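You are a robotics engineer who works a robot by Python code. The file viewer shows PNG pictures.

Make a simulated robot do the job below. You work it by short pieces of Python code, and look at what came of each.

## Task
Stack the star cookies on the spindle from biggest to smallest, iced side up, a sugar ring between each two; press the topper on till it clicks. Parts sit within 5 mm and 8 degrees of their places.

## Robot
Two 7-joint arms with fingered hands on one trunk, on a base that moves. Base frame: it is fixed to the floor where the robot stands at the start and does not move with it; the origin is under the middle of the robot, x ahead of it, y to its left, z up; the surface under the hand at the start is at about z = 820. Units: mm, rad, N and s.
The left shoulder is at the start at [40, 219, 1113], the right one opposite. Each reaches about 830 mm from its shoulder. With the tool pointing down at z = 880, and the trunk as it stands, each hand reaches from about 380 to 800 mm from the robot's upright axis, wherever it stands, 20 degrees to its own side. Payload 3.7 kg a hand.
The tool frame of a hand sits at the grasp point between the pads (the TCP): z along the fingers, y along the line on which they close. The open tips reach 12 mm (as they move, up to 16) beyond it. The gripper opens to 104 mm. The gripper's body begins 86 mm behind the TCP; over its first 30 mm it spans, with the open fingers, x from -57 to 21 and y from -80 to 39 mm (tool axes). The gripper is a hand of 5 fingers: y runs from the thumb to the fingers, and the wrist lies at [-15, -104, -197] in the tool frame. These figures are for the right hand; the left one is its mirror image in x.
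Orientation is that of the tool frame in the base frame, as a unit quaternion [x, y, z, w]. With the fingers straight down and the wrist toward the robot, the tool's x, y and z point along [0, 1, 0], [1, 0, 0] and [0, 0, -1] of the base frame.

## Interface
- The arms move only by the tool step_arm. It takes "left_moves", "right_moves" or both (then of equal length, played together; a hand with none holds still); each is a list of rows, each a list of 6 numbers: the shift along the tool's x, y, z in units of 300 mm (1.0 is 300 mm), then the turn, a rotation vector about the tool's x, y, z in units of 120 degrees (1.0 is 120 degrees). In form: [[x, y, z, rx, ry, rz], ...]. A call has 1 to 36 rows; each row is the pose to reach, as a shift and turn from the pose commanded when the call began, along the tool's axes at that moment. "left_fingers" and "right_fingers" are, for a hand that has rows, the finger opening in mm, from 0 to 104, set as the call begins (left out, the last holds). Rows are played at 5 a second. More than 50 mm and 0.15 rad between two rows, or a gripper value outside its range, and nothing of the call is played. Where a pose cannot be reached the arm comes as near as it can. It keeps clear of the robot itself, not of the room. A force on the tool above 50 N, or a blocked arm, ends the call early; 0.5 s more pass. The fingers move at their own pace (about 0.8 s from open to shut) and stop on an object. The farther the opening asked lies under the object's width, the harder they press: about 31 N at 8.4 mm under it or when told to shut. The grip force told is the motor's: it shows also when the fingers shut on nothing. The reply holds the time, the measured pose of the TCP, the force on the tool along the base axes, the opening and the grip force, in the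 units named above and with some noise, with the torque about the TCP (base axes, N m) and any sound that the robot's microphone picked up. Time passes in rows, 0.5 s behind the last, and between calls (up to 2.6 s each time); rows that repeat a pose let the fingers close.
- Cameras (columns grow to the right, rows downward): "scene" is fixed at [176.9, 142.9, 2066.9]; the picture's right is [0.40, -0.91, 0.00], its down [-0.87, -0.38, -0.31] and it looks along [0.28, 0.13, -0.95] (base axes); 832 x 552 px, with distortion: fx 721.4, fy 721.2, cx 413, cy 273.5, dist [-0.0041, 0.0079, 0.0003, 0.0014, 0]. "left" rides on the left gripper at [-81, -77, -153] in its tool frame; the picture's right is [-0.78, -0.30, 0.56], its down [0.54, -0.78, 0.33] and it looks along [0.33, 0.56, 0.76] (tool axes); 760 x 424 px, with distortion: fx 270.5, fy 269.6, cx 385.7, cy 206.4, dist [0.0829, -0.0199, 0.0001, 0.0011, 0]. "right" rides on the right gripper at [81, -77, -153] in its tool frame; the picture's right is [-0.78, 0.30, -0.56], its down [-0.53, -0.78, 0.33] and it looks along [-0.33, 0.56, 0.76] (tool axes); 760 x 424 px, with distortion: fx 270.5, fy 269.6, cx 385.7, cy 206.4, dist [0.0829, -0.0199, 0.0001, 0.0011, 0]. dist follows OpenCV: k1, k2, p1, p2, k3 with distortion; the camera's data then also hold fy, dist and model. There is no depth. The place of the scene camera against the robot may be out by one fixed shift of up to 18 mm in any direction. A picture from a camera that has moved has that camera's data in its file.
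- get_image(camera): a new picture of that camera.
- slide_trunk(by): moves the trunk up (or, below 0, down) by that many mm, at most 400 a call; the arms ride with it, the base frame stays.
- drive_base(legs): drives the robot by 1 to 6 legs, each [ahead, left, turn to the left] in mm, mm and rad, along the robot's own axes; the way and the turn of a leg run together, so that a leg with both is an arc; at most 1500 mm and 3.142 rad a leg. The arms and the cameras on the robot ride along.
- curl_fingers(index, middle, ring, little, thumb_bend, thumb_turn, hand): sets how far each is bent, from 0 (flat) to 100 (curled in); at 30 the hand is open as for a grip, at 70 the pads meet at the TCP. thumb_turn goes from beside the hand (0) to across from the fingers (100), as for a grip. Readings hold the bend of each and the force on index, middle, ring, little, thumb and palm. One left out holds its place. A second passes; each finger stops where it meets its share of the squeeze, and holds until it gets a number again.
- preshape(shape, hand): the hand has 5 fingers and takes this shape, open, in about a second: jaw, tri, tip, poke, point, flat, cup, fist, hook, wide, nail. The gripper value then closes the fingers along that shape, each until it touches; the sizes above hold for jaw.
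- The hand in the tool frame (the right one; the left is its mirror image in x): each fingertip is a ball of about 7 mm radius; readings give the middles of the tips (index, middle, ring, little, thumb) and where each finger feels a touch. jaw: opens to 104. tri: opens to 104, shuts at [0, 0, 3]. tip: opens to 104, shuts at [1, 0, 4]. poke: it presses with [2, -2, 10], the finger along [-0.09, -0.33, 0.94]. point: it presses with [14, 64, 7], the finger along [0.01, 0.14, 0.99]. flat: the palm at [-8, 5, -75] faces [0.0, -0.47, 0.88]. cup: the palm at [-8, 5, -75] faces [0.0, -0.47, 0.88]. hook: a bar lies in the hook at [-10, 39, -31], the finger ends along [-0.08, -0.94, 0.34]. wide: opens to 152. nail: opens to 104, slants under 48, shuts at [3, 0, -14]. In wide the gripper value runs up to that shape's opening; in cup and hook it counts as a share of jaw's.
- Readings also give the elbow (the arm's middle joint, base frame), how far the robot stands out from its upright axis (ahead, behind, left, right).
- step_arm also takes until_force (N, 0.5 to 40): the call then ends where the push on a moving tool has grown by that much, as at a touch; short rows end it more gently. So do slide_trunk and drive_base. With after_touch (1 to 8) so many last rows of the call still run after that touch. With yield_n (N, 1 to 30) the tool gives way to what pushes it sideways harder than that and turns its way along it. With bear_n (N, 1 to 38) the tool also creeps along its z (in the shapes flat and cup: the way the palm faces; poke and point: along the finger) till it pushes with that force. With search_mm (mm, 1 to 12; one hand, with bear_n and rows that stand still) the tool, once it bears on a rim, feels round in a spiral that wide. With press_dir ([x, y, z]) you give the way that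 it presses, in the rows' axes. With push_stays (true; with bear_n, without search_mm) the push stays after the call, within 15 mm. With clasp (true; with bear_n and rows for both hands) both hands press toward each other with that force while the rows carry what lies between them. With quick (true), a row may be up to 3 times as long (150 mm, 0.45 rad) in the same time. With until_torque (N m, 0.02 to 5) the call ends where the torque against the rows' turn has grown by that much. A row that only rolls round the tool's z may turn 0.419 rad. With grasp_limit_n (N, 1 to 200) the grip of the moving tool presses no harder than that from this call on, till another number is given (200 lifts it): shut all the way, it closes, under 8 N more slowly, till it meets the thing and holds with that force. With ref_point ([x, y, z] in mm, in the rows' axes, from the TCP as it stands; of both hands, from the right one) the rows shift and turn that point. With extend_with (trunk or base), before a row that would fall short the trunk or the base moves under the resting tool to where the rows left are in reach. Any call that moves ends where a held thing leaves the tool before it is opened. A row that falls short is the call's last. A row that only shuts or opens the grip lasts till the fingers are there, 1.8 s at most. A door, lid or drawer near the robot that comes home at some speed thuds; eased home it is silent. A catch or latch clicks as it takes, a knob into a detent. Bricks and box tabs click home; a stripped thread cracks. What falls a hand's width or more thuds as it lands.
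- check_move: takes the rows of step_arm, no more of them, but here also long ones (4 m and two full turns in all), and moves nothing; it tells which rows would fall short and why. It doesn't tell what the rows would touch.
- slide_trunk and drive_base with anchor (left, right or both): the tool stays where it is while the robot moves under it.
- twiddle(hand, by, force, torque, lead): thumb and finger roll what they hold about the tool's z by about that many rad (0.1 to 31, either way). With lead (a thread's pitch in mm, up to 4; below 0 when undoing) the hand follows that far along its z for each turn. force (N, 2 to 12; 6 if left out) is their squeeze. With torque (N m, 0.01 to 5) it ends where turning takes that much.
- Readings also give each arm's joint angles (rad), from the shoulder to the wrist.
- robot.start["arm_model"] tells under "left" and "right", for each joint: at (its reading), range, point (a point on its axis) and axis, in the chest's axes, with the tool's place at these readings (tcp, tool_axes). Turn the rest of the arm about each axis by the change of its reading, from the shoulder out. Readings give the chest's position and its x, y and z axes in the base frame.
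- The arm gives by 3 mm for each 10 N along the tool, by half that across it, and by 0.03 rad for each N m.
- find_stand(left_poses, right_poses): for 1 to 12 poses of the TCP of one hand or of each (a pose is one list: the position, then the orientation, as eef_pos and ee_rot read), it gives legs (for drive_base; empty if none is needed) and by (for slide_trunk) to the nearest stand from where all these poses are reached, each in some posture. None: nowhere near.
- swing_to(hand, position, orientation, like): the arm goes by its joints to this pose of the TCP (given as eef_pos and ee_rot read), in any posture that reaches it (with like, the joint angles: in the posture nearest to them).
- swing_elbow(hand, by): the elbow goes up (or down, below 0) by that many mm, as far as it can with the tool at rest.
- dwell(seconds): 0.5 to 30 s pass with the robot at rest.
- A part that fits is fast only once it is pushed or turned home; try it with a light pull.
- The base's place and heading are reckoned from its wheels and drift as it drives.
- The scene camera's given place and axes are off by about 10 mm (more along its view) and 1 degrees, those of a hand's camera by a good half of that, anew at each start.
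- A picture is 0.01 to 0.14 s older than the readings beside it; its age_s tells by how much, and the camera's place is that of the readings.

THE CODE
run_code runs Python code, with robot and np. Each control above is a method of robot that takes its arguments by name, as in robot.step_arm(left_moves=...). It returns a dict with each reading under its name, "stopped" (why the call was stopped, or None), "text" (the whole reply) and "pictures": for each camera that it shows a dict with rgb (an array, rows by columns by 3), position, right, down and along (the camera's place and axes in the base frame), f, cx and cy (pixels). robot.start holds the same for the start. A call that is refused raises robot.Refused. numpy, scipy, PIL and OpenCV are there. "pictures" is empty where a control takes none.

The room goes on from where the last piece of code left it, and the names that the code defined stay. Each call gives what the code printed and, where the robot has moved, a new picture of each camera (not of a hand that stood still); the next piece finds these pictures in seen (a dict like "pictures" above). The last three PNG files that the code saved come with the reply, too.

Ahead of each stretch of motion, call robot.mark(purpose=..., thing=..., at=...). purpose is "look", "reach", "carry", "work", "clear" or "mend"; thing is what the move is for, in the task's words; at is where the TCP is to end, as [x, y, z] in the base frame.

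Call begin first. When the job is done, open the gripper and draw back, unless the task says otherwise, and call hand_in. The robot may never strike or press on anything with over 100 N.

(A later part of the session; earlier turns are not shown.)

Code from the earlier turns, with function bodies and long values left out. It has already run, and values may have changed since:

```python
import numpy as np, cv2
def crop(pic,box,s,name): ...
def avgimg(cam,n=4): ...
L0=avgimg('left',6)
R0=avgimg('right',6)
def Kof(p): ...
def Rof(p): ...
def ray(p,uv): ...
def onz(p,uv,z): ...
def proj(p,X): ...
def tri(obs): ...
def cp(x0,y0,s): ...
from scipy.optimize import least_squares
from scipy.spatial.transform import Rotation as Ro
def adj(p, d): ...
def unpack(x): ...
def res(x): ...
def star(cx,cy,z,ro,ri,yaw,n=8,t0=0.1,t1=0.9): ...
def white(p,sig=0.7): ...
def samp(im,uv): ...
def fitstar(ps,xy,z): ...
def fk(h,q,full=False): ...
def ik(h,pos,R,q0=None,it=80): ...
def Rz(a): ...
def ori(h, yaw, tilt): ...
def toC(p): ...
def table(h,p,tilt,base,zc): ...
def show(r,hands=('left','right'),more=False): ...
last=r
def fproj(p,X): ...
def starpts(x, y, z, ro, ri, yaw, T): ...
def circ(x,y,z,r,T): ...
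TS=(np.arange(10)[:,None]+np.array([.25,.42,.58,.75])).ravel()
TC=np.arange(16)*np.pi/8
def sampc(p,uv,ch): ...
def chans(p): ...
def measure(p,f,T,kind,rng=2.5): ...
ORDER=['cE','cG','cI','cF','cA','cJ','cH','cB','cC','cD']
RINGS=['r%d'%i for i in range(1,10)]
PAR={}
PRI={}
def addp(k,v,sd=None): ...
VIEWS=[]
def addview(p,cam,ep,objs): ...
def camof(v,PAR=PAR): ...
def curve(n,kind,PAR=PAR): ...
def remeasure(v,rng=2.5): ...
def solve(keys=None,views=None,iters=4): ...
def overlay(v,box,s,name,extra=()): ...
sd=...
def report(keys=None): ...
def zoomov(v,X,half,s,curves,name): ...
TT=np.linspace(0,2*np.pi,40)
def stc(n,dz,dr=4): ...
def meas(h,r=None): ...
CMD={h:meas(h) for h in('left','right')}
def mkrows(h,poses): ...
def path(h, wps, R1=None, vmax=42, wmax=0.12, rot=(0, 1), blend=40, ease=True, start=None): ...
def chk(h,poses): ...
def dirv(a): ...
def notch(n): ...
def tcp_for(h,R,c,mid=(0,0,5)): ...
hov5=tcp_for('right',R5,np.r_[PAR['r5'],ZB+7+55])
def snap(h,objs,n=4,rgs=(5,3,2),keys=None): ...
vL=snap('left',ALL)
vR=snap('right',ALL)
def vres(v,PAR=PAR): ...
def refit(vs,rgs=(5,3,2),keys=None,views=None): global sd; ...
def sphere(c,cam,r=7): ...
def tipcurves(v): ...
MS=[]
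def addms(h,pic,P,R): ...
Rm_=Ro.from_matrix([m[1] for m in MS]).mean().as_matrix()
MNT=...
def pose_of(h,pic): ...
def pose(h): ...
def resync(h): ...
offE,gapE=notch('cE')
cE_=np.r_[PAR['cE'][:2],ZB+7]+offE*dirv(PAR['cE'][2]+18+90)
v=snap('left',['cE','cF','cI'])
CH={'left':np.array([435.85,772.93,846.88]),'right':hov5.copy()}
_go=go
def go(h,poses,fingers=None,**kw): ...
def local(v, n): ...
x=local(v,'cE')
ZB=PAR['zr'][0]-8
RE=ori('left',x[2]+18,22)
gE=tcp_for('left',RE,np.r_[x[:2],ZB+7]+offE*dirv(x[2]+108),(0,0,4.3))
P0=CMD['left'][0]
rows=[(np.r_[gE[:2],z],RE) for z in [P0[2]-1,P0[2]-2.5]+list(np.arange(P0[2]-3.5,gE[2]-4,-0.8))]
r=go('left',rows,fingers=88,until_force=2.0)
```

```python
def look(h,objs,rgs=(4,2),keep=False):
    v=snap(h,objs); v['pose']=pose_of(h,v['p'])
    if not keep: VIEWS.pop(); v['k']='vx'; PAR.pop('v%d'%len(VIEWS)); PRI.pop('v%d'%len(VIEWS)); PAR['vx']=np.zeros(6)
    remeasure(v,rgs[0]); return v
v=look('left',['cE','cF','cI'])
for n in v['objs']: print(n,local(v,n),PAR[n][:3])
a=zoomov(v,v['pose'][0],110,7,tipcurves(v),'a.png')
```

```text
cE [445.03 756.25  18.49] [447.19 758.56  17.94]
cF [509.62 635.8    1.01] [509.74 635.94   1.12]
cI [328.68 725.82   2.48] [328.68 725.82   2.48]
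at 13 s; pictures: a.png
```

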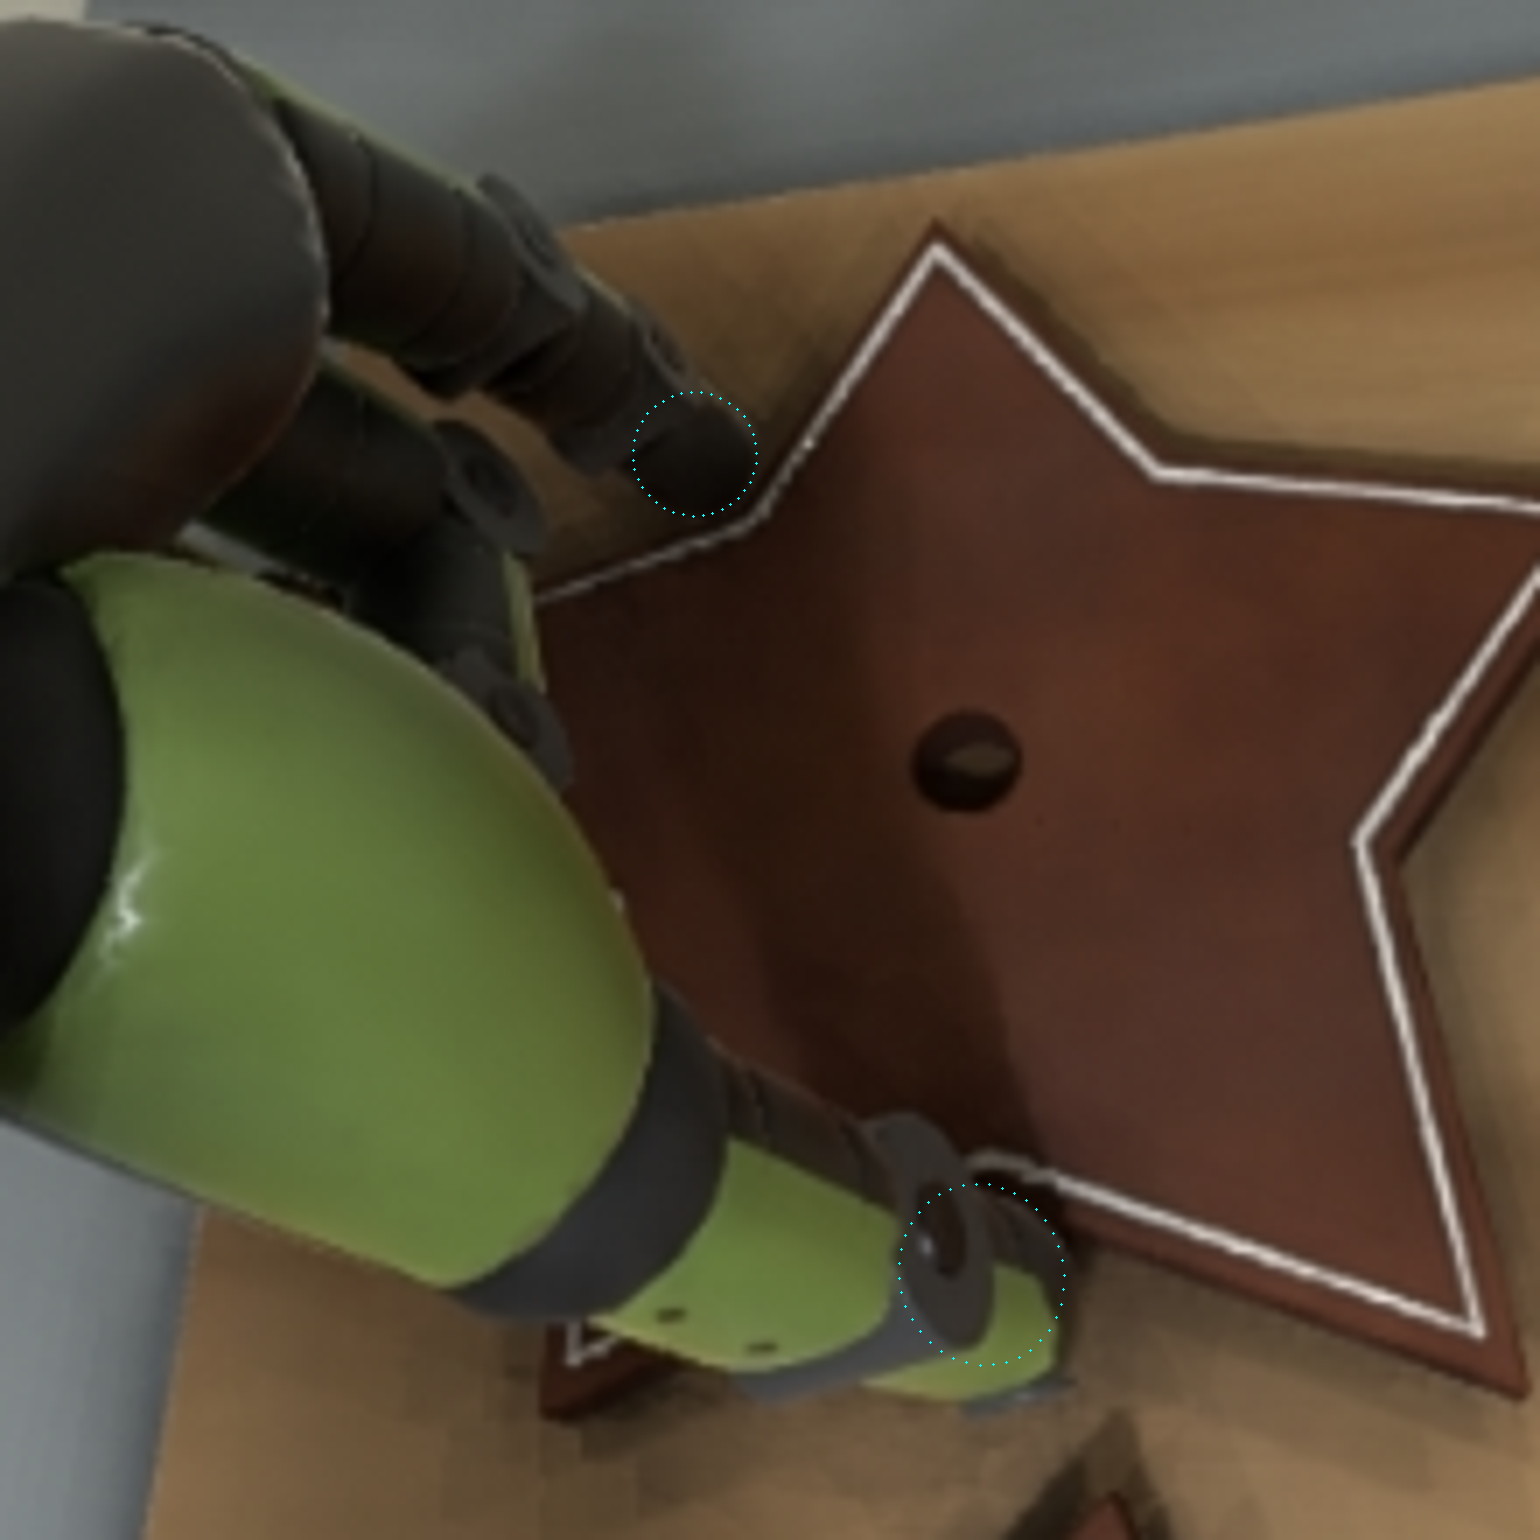

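```python
def hold(h,n=3): return [CMD[h]]*n
r=go('left',hold('left',3),fingers=0,grasp_limit_n=10); print(r['left_fingertips'],r['left_bend'])
SP=PAR['plate'][:2].copy(); 
robot.mark(purpose='carry',thing='biggest star cookie',at=[float(SP[0]-9),float(SP[1]+12),848.])
P0,R0_=CMD['left']
r=go('left',[(P0+[0,0,z],R0_) for z in (3,8,16,26,36)]); print(r['left_fingertips'],r['left_bend'])
def heldfit(h,n,guess,v=None,rgs=(6,4,2,2)):
    # full pose of the held part from the hand picture; guess=(x,y,z,yaw) of its top face
    v=v or look(h,[]); q=camof(v); x=np.r_[guess[:3],0,0,guess[3]].astype(float); g0=x.copy()
    def cv_(x,kind):
        R=Ro.from_rotvec(np.radians([x[3],x[4],0])).as_matrix()@Rz(x[5])
        if kind=='ice': return lambda T: starpts(0,0,0.45,PAR[n][3],PAR[n][4],0,T)@R.T+x[:3]
        rad={'hole':4.9,'rout':PAR['rr'][0],'rin':PAR['rr'][1]}[kind]
        return lambda T: circ(0,0,0,rad,T)@R.T+x[:3]
    TD=(np.arange(10)[:,None]+np.linspace(.18,.82,8)).ravel(); TC2=np.arange(40)*np.pi/20
    kinds=[('ice',TD),('hole',TC)] if n[0]=='c' else [('rout',TC2),('rin',TC2[::2])]
    for rg in rgs:
        M=[(k,measure(q,cv_(x,k),T,k,rg if k in('ice','rout') else min(rg,3))) for k,T in kinds]
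        def f(x):
            return np.concatenate([((fproj(q,cv_(x,k)(m[:,0]))-m[:,1:3])*m[:,3:5]).sum(1)/(.3 if k!='hole' else .8) for k,m in M if len(m)]+[(x-g0)/[10,10,3 if n[0]=='c' else 1,6,6,10]])
        s_=least_squares(f,x,loss='cauchy'); x=s_.x
    v['held']=[(cv_(x,k)(T),(0,255,0)) for k,T in kinds]
    P,R=v['pose']; print('held',n,x,'n',[len(m) for k,m in M],'res',np.median(np.abs(s_.fun)).round(2),'from tcp',x[:3]-P)
    return x,v
x,v=heldfit('left','cE',[445.03,756.25,ZB+8+36,18.5])
a=zoomov(v,x[:3],130,5,v['held']+tipcurves(v),'a.png')
```

```text
left t 14.0 stop: None | pos [438.56 773.27 844.61] err [1.   0.76 1.58] [-0.01 -0.1   0.09] F [0.0, 1.0, 1.7] gap 70.1 grip 5.2 ff [3.3, 0.0, 0.0, 0.0, 3.1, 0.1]
    real - commanded [1.   0.76 1.58]
[[-0.6, 40.3, 3.9], [9.1, -3.3, -51.4], [25.5, -6.6, -59.3], [37.0, -6.4, -65.8], [-1.0, -42.1, 3.3]] [43.0, 96.0, 98.0, 99.0, 43.0, 100.0]
left t 15.9 stop: stopped in row 5 (left hand): the held thing left the tool; the commanded pose is now the measured one | pos [438.03 771.86 879.46] err [-0.52 -1.42 -1.15] [ 0.02 -0.02 -0.1 ] F [0.4, 0.6, 0.6] gap 20.9 grip 0.1 ff [0.0, 0.0, 0.0, 0.0, 0.0, 0.0]
[[-0.4, 17.6, 3.5], [9.1, -4.7, -47.3], [25.4, -5.8, -54.8], [36.5, -8.7, -62.2], [-0.4, -20.3, 3.4]] [61.0, 93.0, 95.0, 96.0, 61.0, 100.0]
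held cE [460.12 760.59 873.69  -0.27  -0.1   15.41] n [3, 0] res 0.02 from tcp [ 22.08 -11.27  -5.77]
at 16 s; pictures: scene, left, a.png
```

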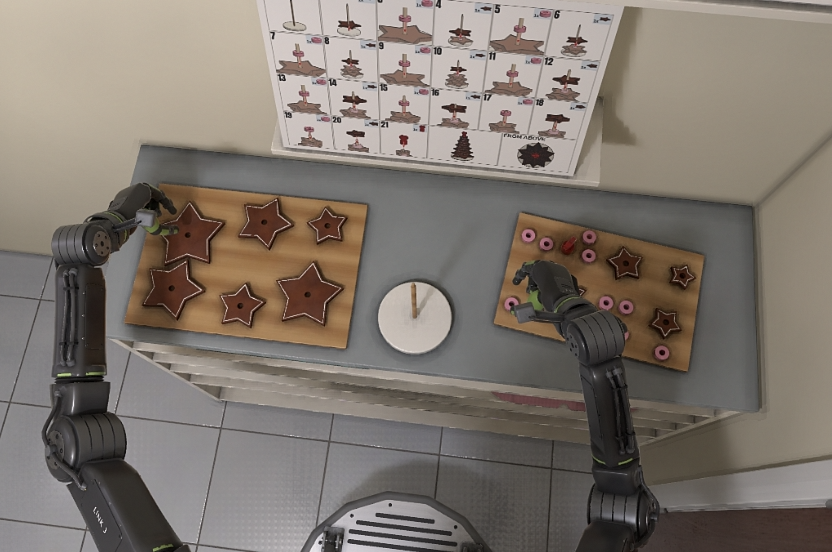

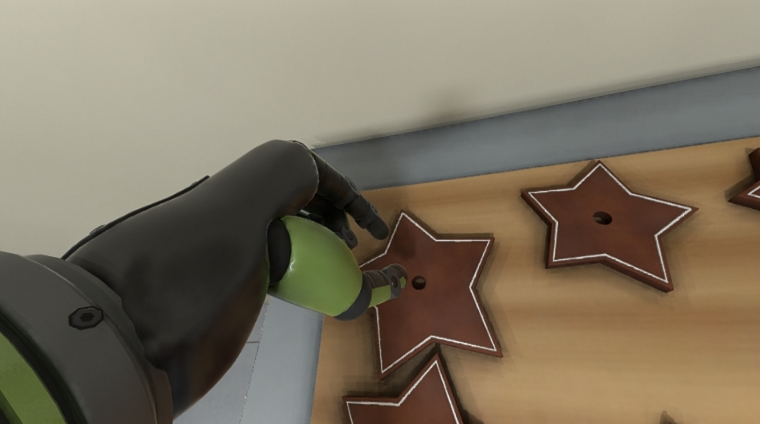

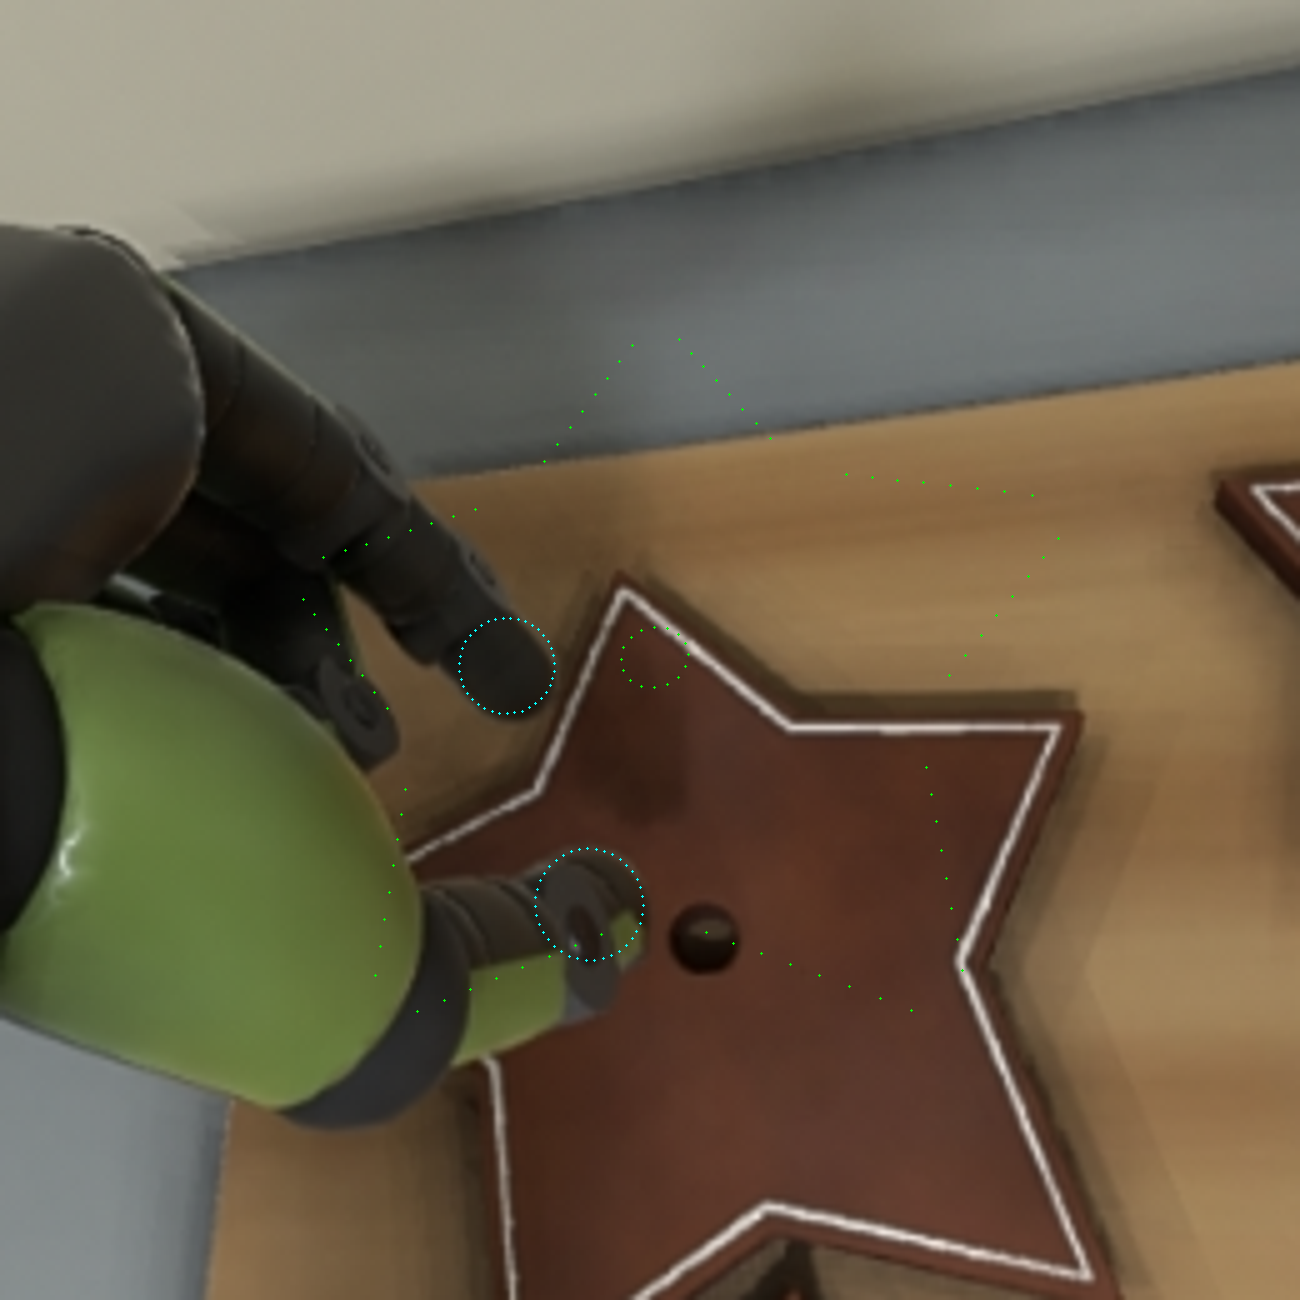

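```python
v=look('left',['cF','cI']); q=camof(v)
Xh=onz(q,cp(0,0,1)(419,283),PAR['zi'][0]); vv,f_=fitstar([q],Xh,PAR['zi'][0]); print(Xh,vv,np.degrees(vv[4]))
PAR['cE'][:3]=[vv[0],vv[1],np.degrees(vv[4])%72]
for w in VIEWS: w['M']=[m for m in w['M'] if m[0]!='cE'] if False else w['M']
# keep the old pictures of this star under another name
PAR['cE0']=np.array([447.19,758.56,17.94,*PAR['cE'][3:]])
for w in VIEWS:
    w['objs']=['cE0' if n=='cE' else n for n in w['objs']]; w['M']=[('cE0' if m[0]=='cE' else m[0],m[1],m[2]) for m in w['M']]
v=look('left',['cE','cF','cI']); xE=local(v,'cE'); print(xE,local(v,'cF'),PAR['cF'])
vs=dict(p=avgimg('scene'),cam='s',ep=0,k='none',objs=['cE','cI','cF']); remeasure(vs,3); PAR['none']=np.zeros(6)
print([local(vs,n) for n in vs['objs']],PAR['cI']); PAR.pop('none')
PAR['cE'][:3]=xE
def outline(n):
    a=PAR[n]
    if n[0]=='c': return starpts(a[0],a[1],0,a[3]+4.5,a[4]+3,np.radians(a[2]),np.arange(0,10,.02))[:,:2]
    if n[0]=='r': return circ(a[0],a[1],0,12,np.arange(0,6.28,.1))[:,:2]
    return circ(a[0],a[1],0,13,np.arange(0,6.28,.1))[:,:2]
LEFT=set(ORDER+RINGS)
def room(n,c,psi,gap):
    out=[]
    for sgn in(1,-1):
        p=np.array(c[:2])+sgn*(gap/2+7.5)*dirv(psi)[:2]
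        out.append(min((round(np.linalg.norm(outline(m)-p,axis=1).min()-(7 if sgn>0 else 9),1),m) for m in LEFT if m!=n))
    return out
for psi in (xE[2]+18,xE[2]+90):
    c_=np.r_[xE[:2],ZB+7]+offE*dirv(psi+90); print(psi,room('cE',c_,psi,90))
    R_=ori('left',psi,22); chk('left',path('left',[tcp_for('left',R_,c_)+[0,0,20],tcp_for('left',R_,c_)],R_))
crop(vs['p'],(120,170,300,350),6,'a.png')
```

```text
[430.38 749.94 838.19] [431.18 750.61  65.     0.57   0.48] 27.498062841607613
[430.81 750.72  27.6 ] [510.88 635.08   0.97] [509.74 635.94   1.12  49.45  28.68]
[array([429.34, 751.69,  27.83]), array([328.69, 725.93,   2.51]), array([509.74, 635.97,   0.99])] [328.68 725.82   2.48  54.37  31.48]
45.60114304577472 [(np.float64(91.8), 'cI'), (np.float64(-7.4), 'cI')]
every row is in reach
left fingertips at the last pose, as now bent (base frame): [[426.0, 767.0, 838.0], [396.0, 778.0, 882.0], [381.0, 788.0, 884.0], [372.0, 796.0, 885.0], [410.0, 753.0, 839.0]]
117.60114304577472 [(np.float64(42.0), 'cI'), (np.float64(29.5), 'cF')]
every row is in reach
left fingertips at the last pose, as now bent (base frame): [[413.0, 753.0, 838.0], [393.0, 728.0, 882.0], [379.0, 717.0, 883.0], [368.0, 710.0, 885.0], [421.0, 733.0, 839.0]]
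at 16 s; pictures: scene, left, a.png
```

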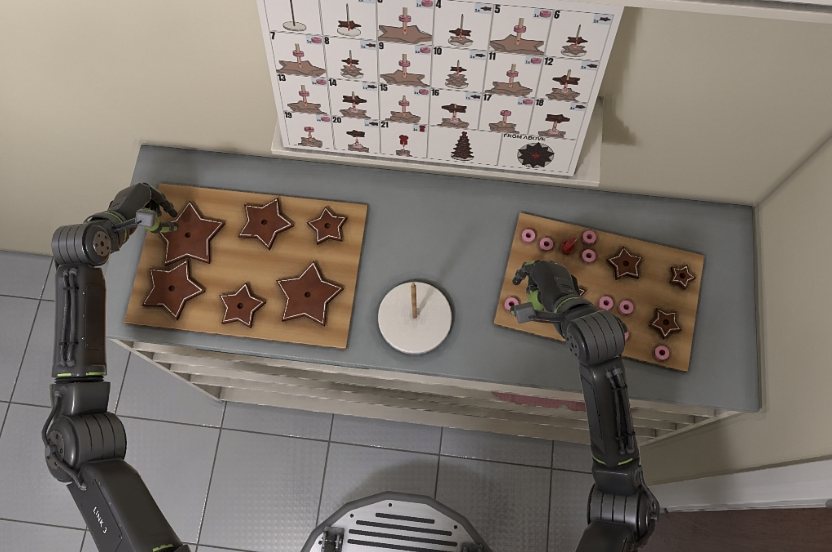

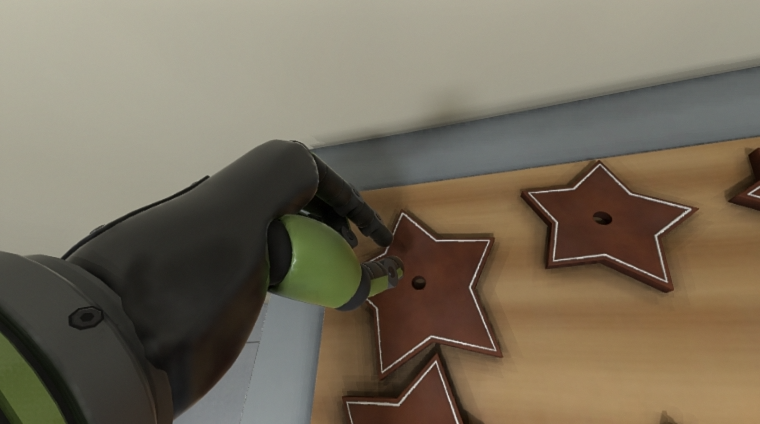

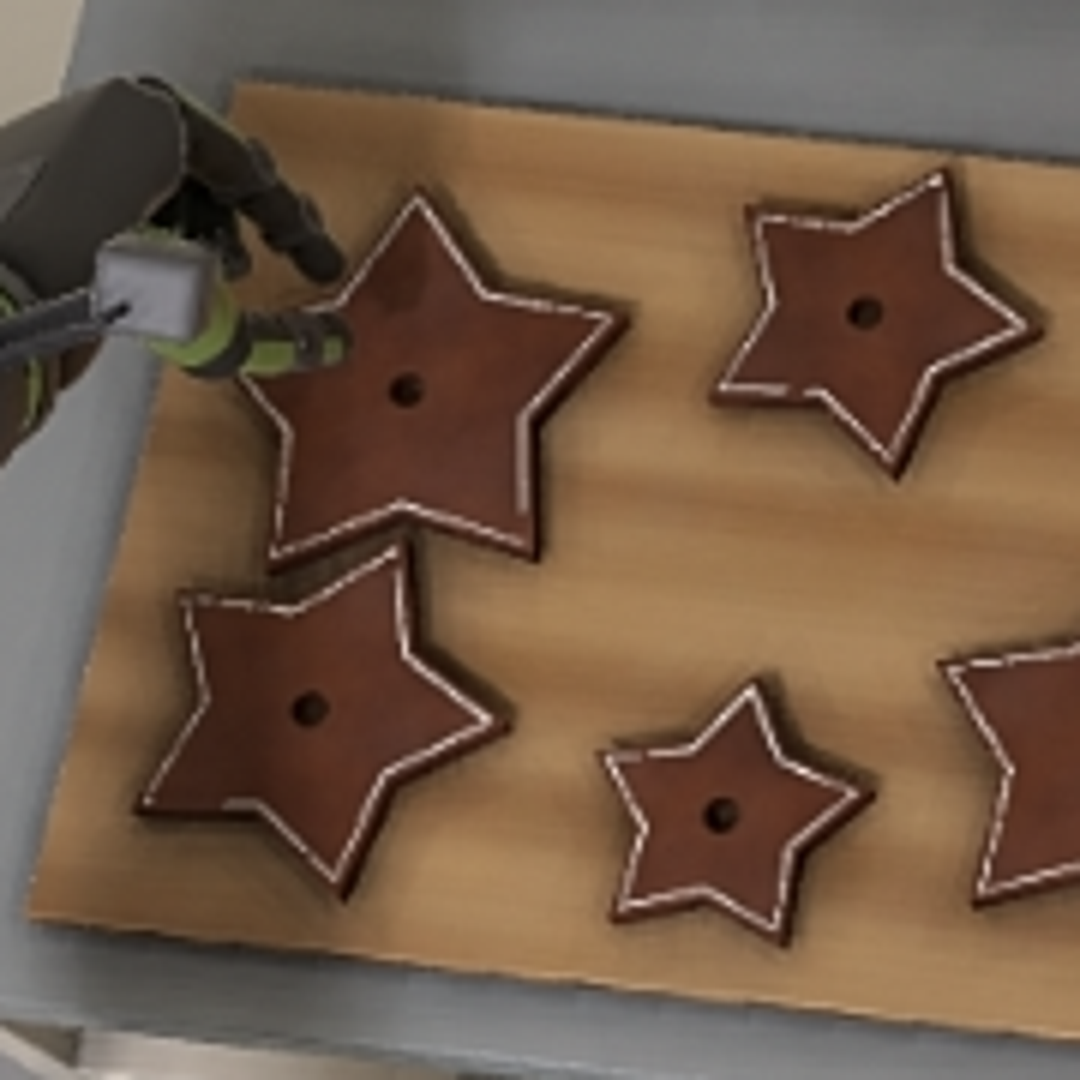

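```python
for k in PRI:
    if k[0]=='v': PRI[k]=(np.zeros(6),np.array([.7]*3+[.1]*3))
PAR['cE'][:3]=[429.5,751.6,27.7]
def reg(h,static,rgs=(4,2,2),keep=True):
    # picture, registered on the parts that have not moved; gives the real pose of the tool
    v=look(h,static,rgs,keep=keep); PRI[v['k']]=(np.zeros(6),np.array([.7]*3+[.1]*3))
    for rg in rgs: remeasure(v,rg); solve(keys=[v['k']],views=[v],iters=2)
    v['pose']=pose_of(h,adj(v['p'],PAR[v['k']])); CMD[h]=v['pose']
    print('  reg',PAR[v['k']],[(m[0],len(m[2])) for m in v['M']],'res',np.median(np.abs(vres(v))).round(2) if v['M'] else None,'tcp',v['pose'][0])
    if not keep: PRI.pop('vx')
    return v
def place_of(v,n,rgs=(4,2,2)):
    w=dict(v); w['objs']=[n]
    for rg in rgs:
        remeasure(w,rg)
        if not w['M']: print('not seen',n); return PAR[n]
        def f(x): PAR[n][:len(x)]=x; return vres(w)
        x=least_squares(f,PAR[n][:3 if n[0]=='c' else 2].copy(),loss='soft_l1').x; PAR[n][:len(x)]=x
    print('  part',n,x,[len(m[2]) for m in w['M']]); return x
psi=27.7+90; RE=ori('left',psi,22); gE=tcp_for('left',RE,np.r_[PAR['cE'][:2],ZB+7]+offE*dirv(psi+90),(0,0,4.3))
ch=np.array(last['chest position']); CA=np.array(last['chest axes']).T
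print(ik('left',CA.T@(gE-ch),CA.T@RE,last['left_joint angles']))
robot.mark(purpose='mend',thing='biggest star cookie',at=[float(a) for a in gE])
r=go('left',path('left',[gE+[0,0,45],gE+[0,0,16]],RE,rot=(0,.85),wmax=0.13),fingers=94); show(r,['left'],True)
v=reg('left',['cF','cI','cJ','cH']); place_of(v,'cE')
overlay(v,(0,0,760,424),2,'a.png')
```

```text
(array([ 0.94,  0.55, -0.62,  1.16,  0.09, -1.71,  1.97]), np.float64(1.926505239518738e-13), np.float64(0.2932637634655362), array([ 269.98,  374.97, -148.29]))
left t 20.3 stop: None | pos [414.18 744.99 858.1 ] err [-0.8   1.01  1.37] [ 0.17 -0.3  -0.2 ] F [-1.1, 0.0, 0.5] gap 92.1 grip 0.0 ff [0.1, 0.1, 0.1, 0.0, 0.1, 0.0]
    real - commanded [-0.8   1.01  1.37]
t 20.3 stopped None
left [413.8 743.9 856.9] F [-1.1  0.   0.5] T [-0.04, 0.04, -0.04] gap 92.1 grip 0.0 ff [0.1, 0.1, 0.1, 0.0, 0.1, 0.0]
   tips [[0.1, 54.2, 3.9], [9.1, -4.7, -47.3], [25.4, -5.8, -54.8], [35.8, -8.0, -61.1], [0.2, -55.1, 3.5]] bend [34.0, 93.0, 95.0, 96.0, 34.0, 98.0] 
   q [0.986, 0.602, -0.695, 1.204, 0.171, -1.754, 1.998] elbow [94.6, 590.0, 977.6] rot [-0.233, 0.953, 0.045, 0.187]
  reg [0. 0. 0. 0. 0. 0.] [] res None tcp [414.18 744.99 858.1 ]
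  part cE [431.88 751.95  27.66] [29]
at 20 s; pictures: scene, left, a.png
```

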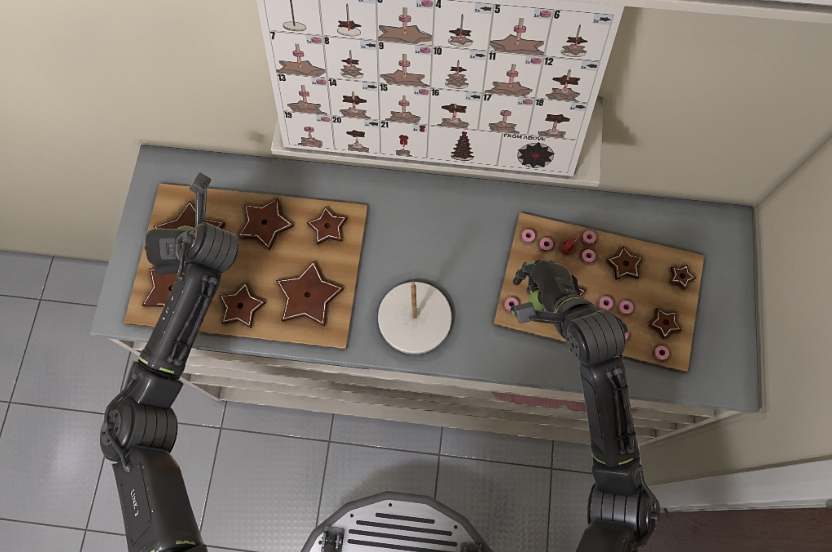

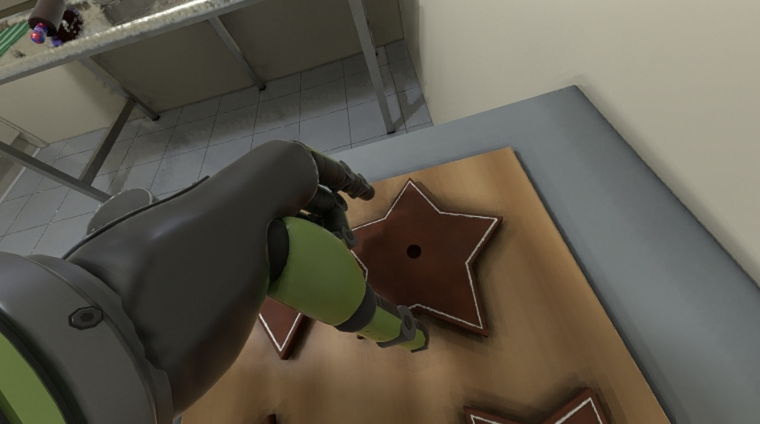

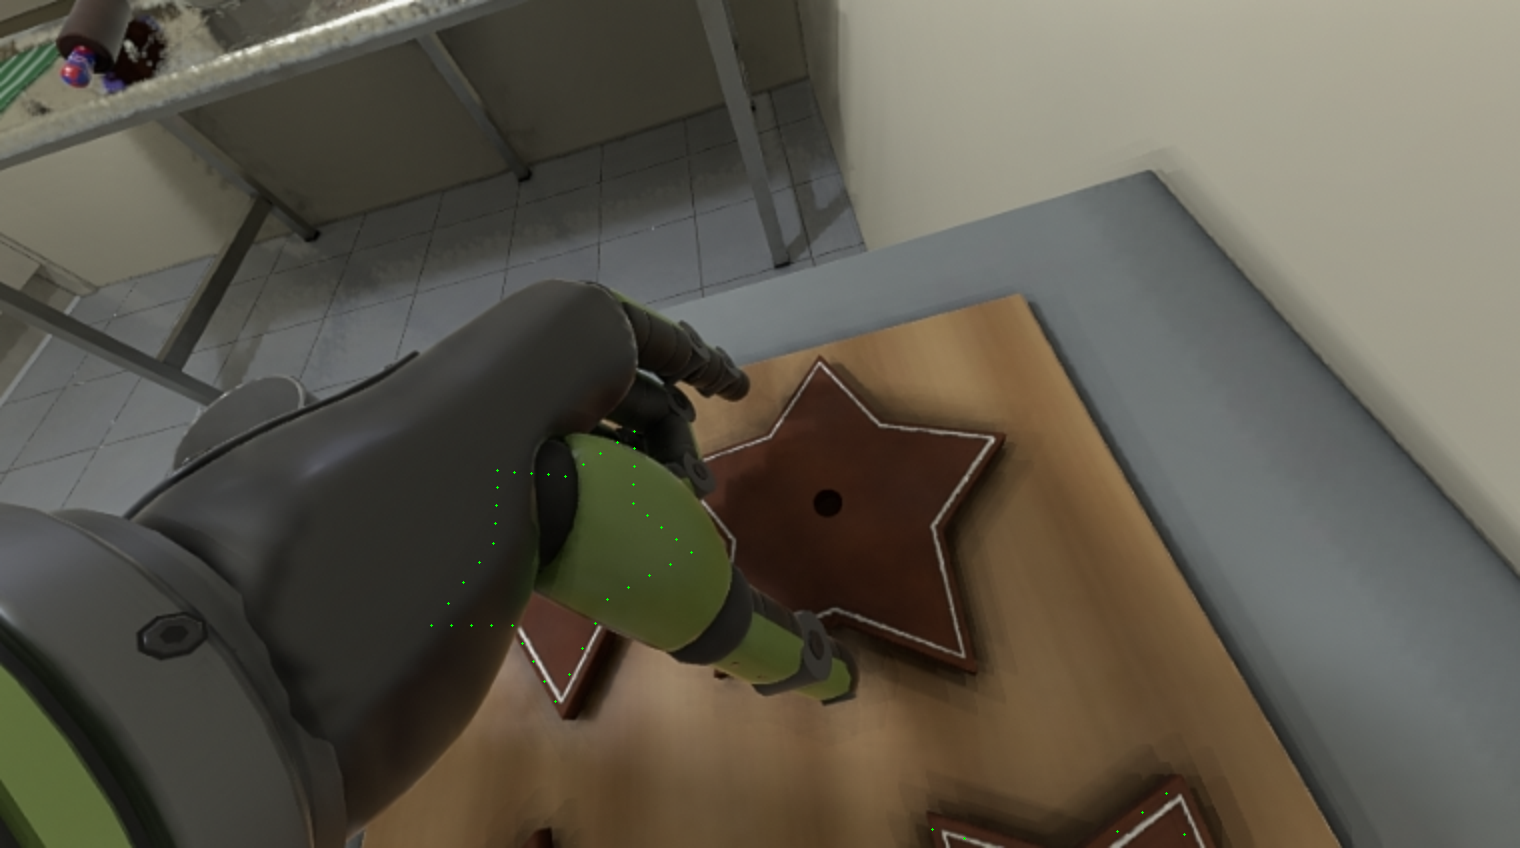

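```python
def remeasure(v,rng=2.5):
    chans(v['p']); q=camof(v); v['M']=[]
    for n in v['objs']:
        for kind,T in {'c':[('ice',TS)],'r':[('rout',TC),('rin',TC[::2])],'p':[('plate',np.arange(40)*np.pi/20)]}[n[0]]:
            m=measure(q,curve(n,kind),T,kind,rng if kind!='rin' else min(rng,1.5))
            if len(m)>=(6 if kind!='rin' else 4): v['M'].append((n,kind,m))
w=addview(vs['p'],'s',0,[n for n in ORDER+RINGS+['plate'] if n not in('cA',)]); 
v['objs']=['cE','cF','cI']
PAR.pop('vx',None)
refit([v,w],(4,3,2,2))
report(['s','r','l','drift','zi','zr','plate','cE']+[k for k in PAR if k[0]=='v'])
print([(m[0],len(m[2])) for m in v['M']])
a=zoomov(v,v['pose'][0],110,7,tipcurves(v),'a.png')
```

```text
s [-13.    12.91   8.47   0.85  -1.14  -0.4 ] [2.29 2.37 2.75 0.1  0.1  0.16]
r [ 3.49 -2.   -0.3  -0.67  0.14 -0.1 ] [1.49 1.39 1.31 0.11 0.1  0.14]
l [ 0.96  4.4   1.72 -0.21 -0.03  0.22] [0.72 0.94 1.4  0.1  0.09 0.13]
drift [0.72 0.88 0.17] [1.19 1.27 0.08]
zi [837.81] [1.45]
zr [837.38] [1.46]
plate [462.5  310.49 834.86  64.46] [1.23 0.97 1.45 0.18]
cE [430.59 753.01  27.74  64.48  37.43] [0.65 0.66 0.19 0.32 0.17]
v1 [-0.27 -0.2  -0.14  0.    0.01 -0.04] [0.59 0.61 0.55 0.08 0.07 0.07]
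v2 [-0.12  0.19  0.17 -0.03 -0.02  0.  ] [0.61 0.62 0.54 0.08 0.08 0.08]
v4 [-0.15  0.25 -0.01 -0.04  0.   -0.01] [0.56 0.57 0.55 0.07 0.07 0.06]
v5 [ 0.31 -0.56 -0.61  0.07 -0.04 -0.01] [0.54 0.55 0.48 0.08 0.07 0.07]
v6 [-0.38  0.31  0.32 -0.02 -0.03  0.03] [0.46 0.47 0.43 0.08 0.07 0.06]
v7 [-0.05  0.29  0.43 -0.08  0.06 -0.  ] [0.57 0.57 0.53 0.08 0.08 0.07]
v8 [ 0.86 -0.34 -0.31  0.07  0.02  0.06] [0.46 0.47 0.46 0.08 0.07 0.06]
v9 [-0.02  0.15  0.21 -0.02 -0.   -0.03] [0.67 0.63 0.53 0.09 0.09 0.08]
[('cE', 29), ('cI', 7)]
at 20 s; pictures: a.png
```

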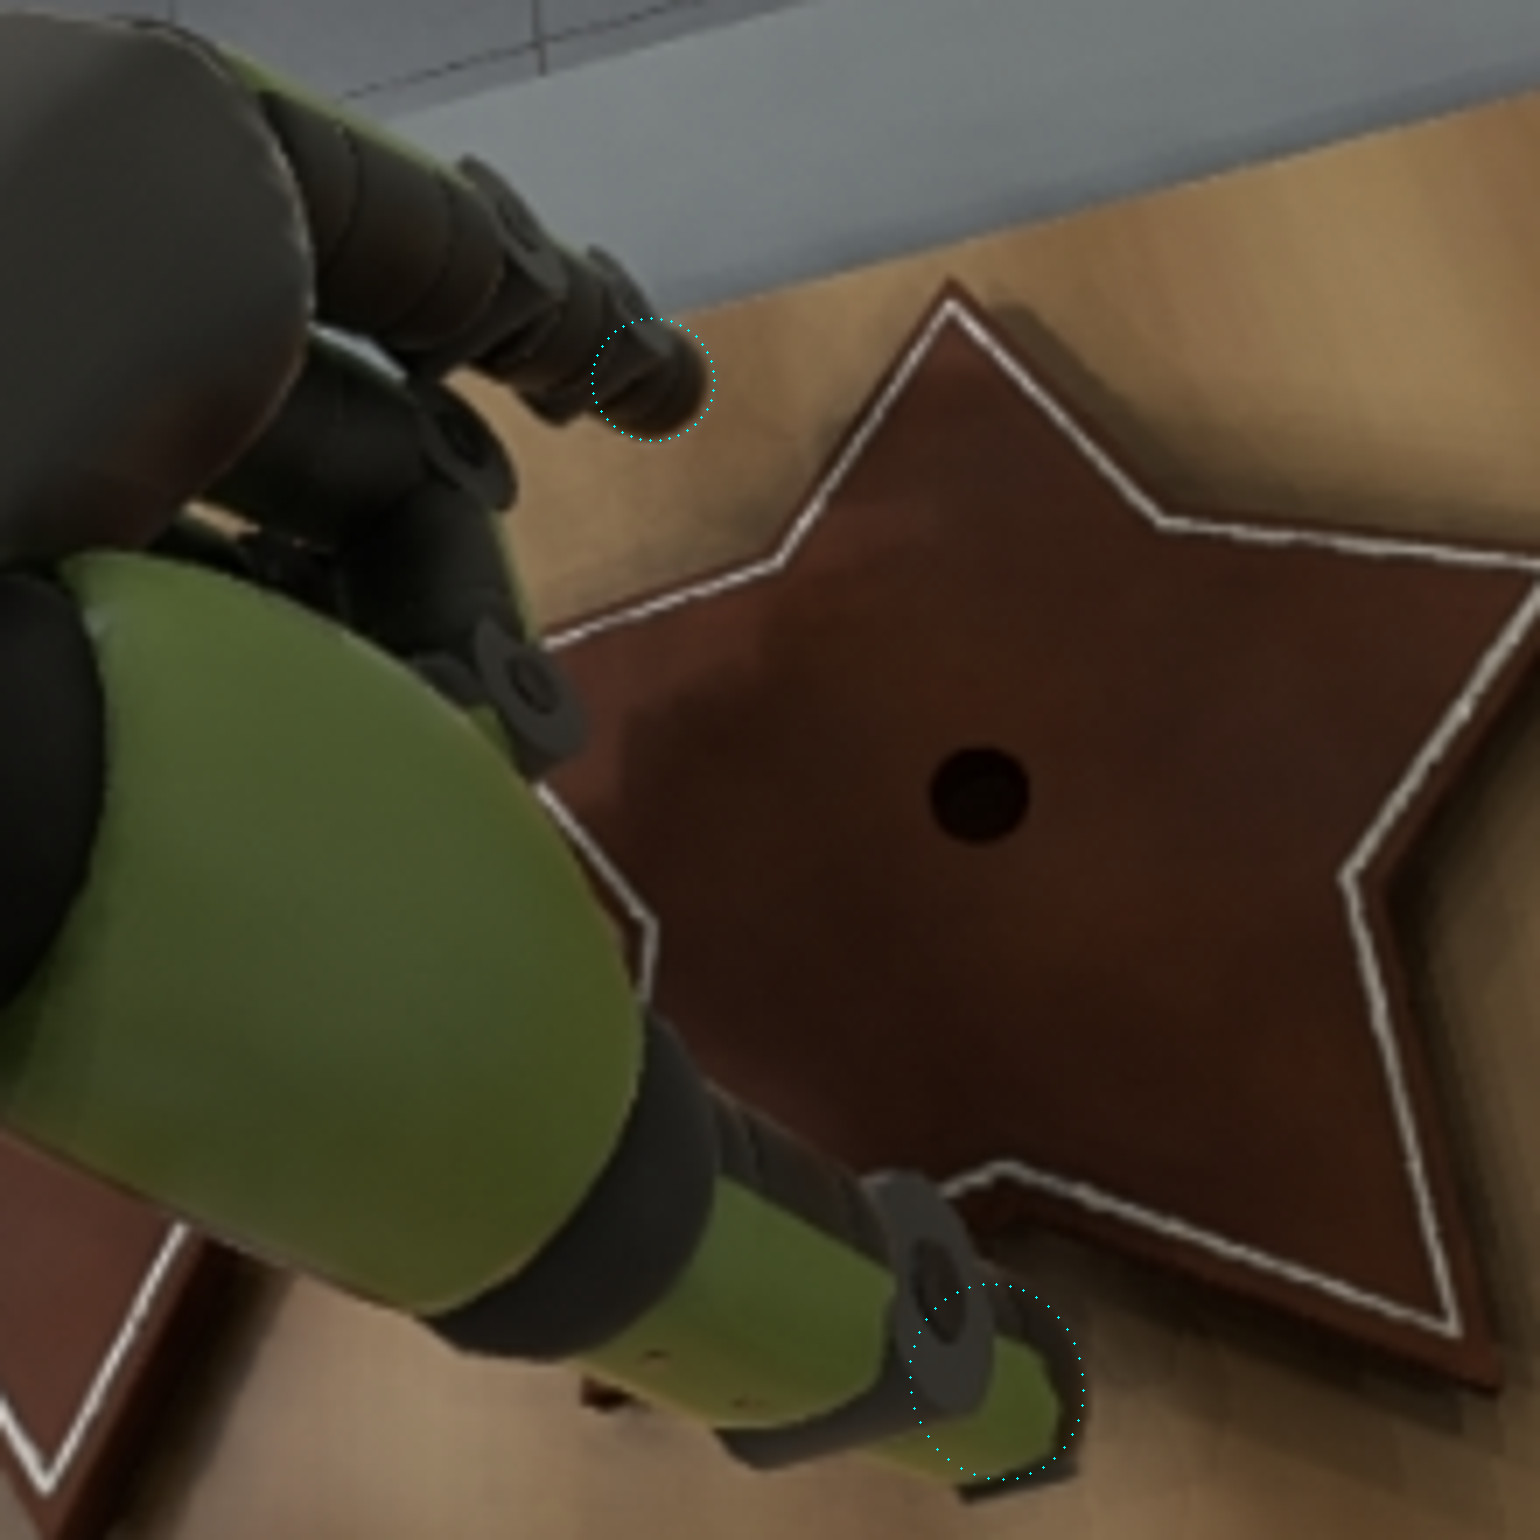

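```python
ZB=PAR['zr'][0]-8
CMD['left']=pose_of('left',adj(v['p'],PAR[v['k']]))
psi=PAR['cE'][2]+90; RE=ori('left',psi,22); gE=tcp_for('left',RE,np.r_[PAR['cE'][:2],ZB+7]+offE*dirv(psi+90),(0,0,4.3)); print(gE,CMD['left'][0])
def down(h): return [float(a) for a in CMD[h][1].T@[0,0,-1.]]
r=go('left',path('left',[gE+[0,0,8],gE+[0,0,2.5]],RE,vmax=8,ease=False))
r=go('left',hold('left',5),bear_n=4,press_dir=down('left')); print(r['text'])
```

```text
[416.08 745.38 840.36] [414.12 744.89 857.83]
left t 21.2 stop: None | pos [414.18 745.83 841.15] err [-1.9   0.45 -1.72] [-0.14  0.43  0.13] F [-0.4, 0.4, 0.2] gap 92.1 grip 0.1 ff [0.0, 0.0, 0.0, 0.0, 0.0, 0.0]
    real - commanded [-2.77  1.36 -0.62]
left t 22.4 stop: None | pos [415.63 745.21 836.64] err [ 1.45 -0.62 -4.51] [-0.13 -0.3   0.05] F [-1.3, 0.9, 3.1] gap 92.0 grip 0.1 ff [0.4, 0.0, 0.0, 0.0, 2.8, 0.0]
time: 22.4
left_eef_pos: [417.3, 743.9, 836.9]
left_ee_rot: [-0.237, 0.953, 0.045, 0.183]
left_contact_force: [-1.3, 0.9, 3.1]
left_mean force: [-0.33, 0.18, 1.09]
left_ft_torque: [-0.14, -0.04, -0.06]
left_finger_gap: 92.0
left_grip_force: 0.1
left_shape: tip
left_bend: [34.0, 93.0, 95.0, 96.0, 34.0, 98.0]
left_finger forces: [0.4, 0.0, 0.0, 0.0, 2.8, 0.0]
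left_fingertips: [[0.1, 54.2, 3.9], [9.1, -4.7, -47.3], [25.4, -5.8, -54.8], [35.8, -8.0, -61.1], [0.2, -55.1, 3.5]]
left_touch: [[1.4, 54.5, 10.3], -, -, -, [4.7, -60.2, 9.1]]
left_joint angles: [0.967, 0.581, -0.696, 1.159, 0.157, -1.716, 2.012]
left_elbow: [97.9, 586.3, 967.8]
right_eef_pos: [551.5, 161.1, 899.7]
right_ee_rot: [0.576, 0.789, 0.128, -0.173]
right_contact_force: [0.0, -1.2, 0.1]
right_mean force: [0.05, 0.18, 0.18]
right_ft_torque: [0.05, 0.01, -0.03]
right_finger_gap: 33.9
right_grip_force: 0.0
right_shape: tip
right_bend: [56.0, 93.0, 95.0, 96.0, 58.0, 100.0]
right_finger forces: [0.0, 0.1, 0.0, 0.0, 0.1, 0.1]
right_fingertips: [[0.6, 25.2, 3.7], [-8.4, -3.5, -47.3], [-25.8, -7.0, -55.3], [-37.2, -8.0, -62.2], [-0.2, -25.8, 2.8]]
right_joint angles: [0.702, 0.412, -0.279, 1.723, 0.719, -1.496, 0.586]
right_elbow: [297.0, -113.7, 901.6]
left joints allow a turn about the tool's z of: [1.92, -0.873]
trunk travel left (down, up): [-350.0, 122.0]
robot x, y, heading: [-42.5, 135.2, 0.318]
stands out: [646.0, 374.0, 499.0, 411.0]
chest position: [-39.6, 135.6, 1111.5]
chest axes: [[0.9497, 0.3131, -0.0019], [-0.3131, 0.9497, -0.0003], [0.0017, 0.0009, 1.0]]
at 22 s; pictures: scene, left
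```

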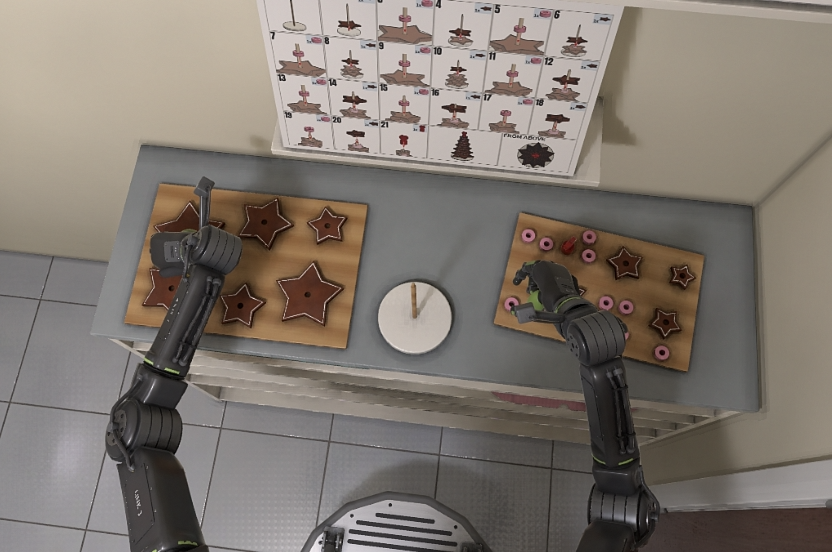

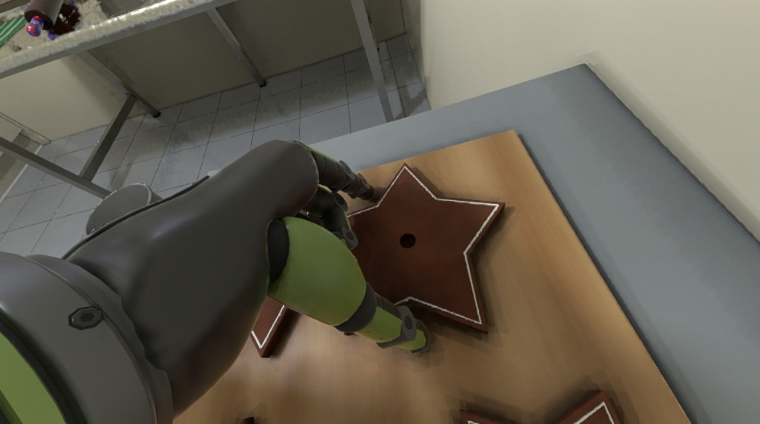

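```python
r=go('left',hold('left',5),fingers=0,grasp_limit_n=8,bear_n=3,press_dir=down('left'))
for k in ('fingertips','touch','bend','ft_torque'): print(k,r.get('left_'+k))
v=reg('left',['cI','cF'],keep=False); place_of(v,'cE')
a=zoomov(v,v['pose'][0],110,6,tipcurves(v),'a.png')
```

```text
left t 23.9 stop: None | pos [416.67 745.84 839.  ] err [1.04 0.63 2.36] [ 0.18  0.18 -0.09] F [-0.4, -0.8, 3.1] gap 76.1 grip 7.9 ff [7.6, 0.0, 0.0, 0.0, 7.5, 0.1]
fingertips [[-0.2, 42.3, 4.2], [9.0, -4.4, -50.4], [26.0, -6.6, -58.3], [36.3, -7.7, -64.9], [-0.9, -46.3, 3.8]]
touch [[1.0, 39.0, 6.1], None, None, None, [0.6, -42.4, 5.3]]
bend [43.0, 95.0, 97.0, 99.0, 39.0, 99.0]
ft_torque [0.0, 0.02, 0.0]
  reg [-0.79  0.37 -0.74 -0.04 -0.08  0.01] [('cI', 7)] res 0.17 tcp [415.91 744.88 839.63]
  part cE [431.86 751.35  28.12] [28]
at 24 s; pictures: scene, left, a.png
```

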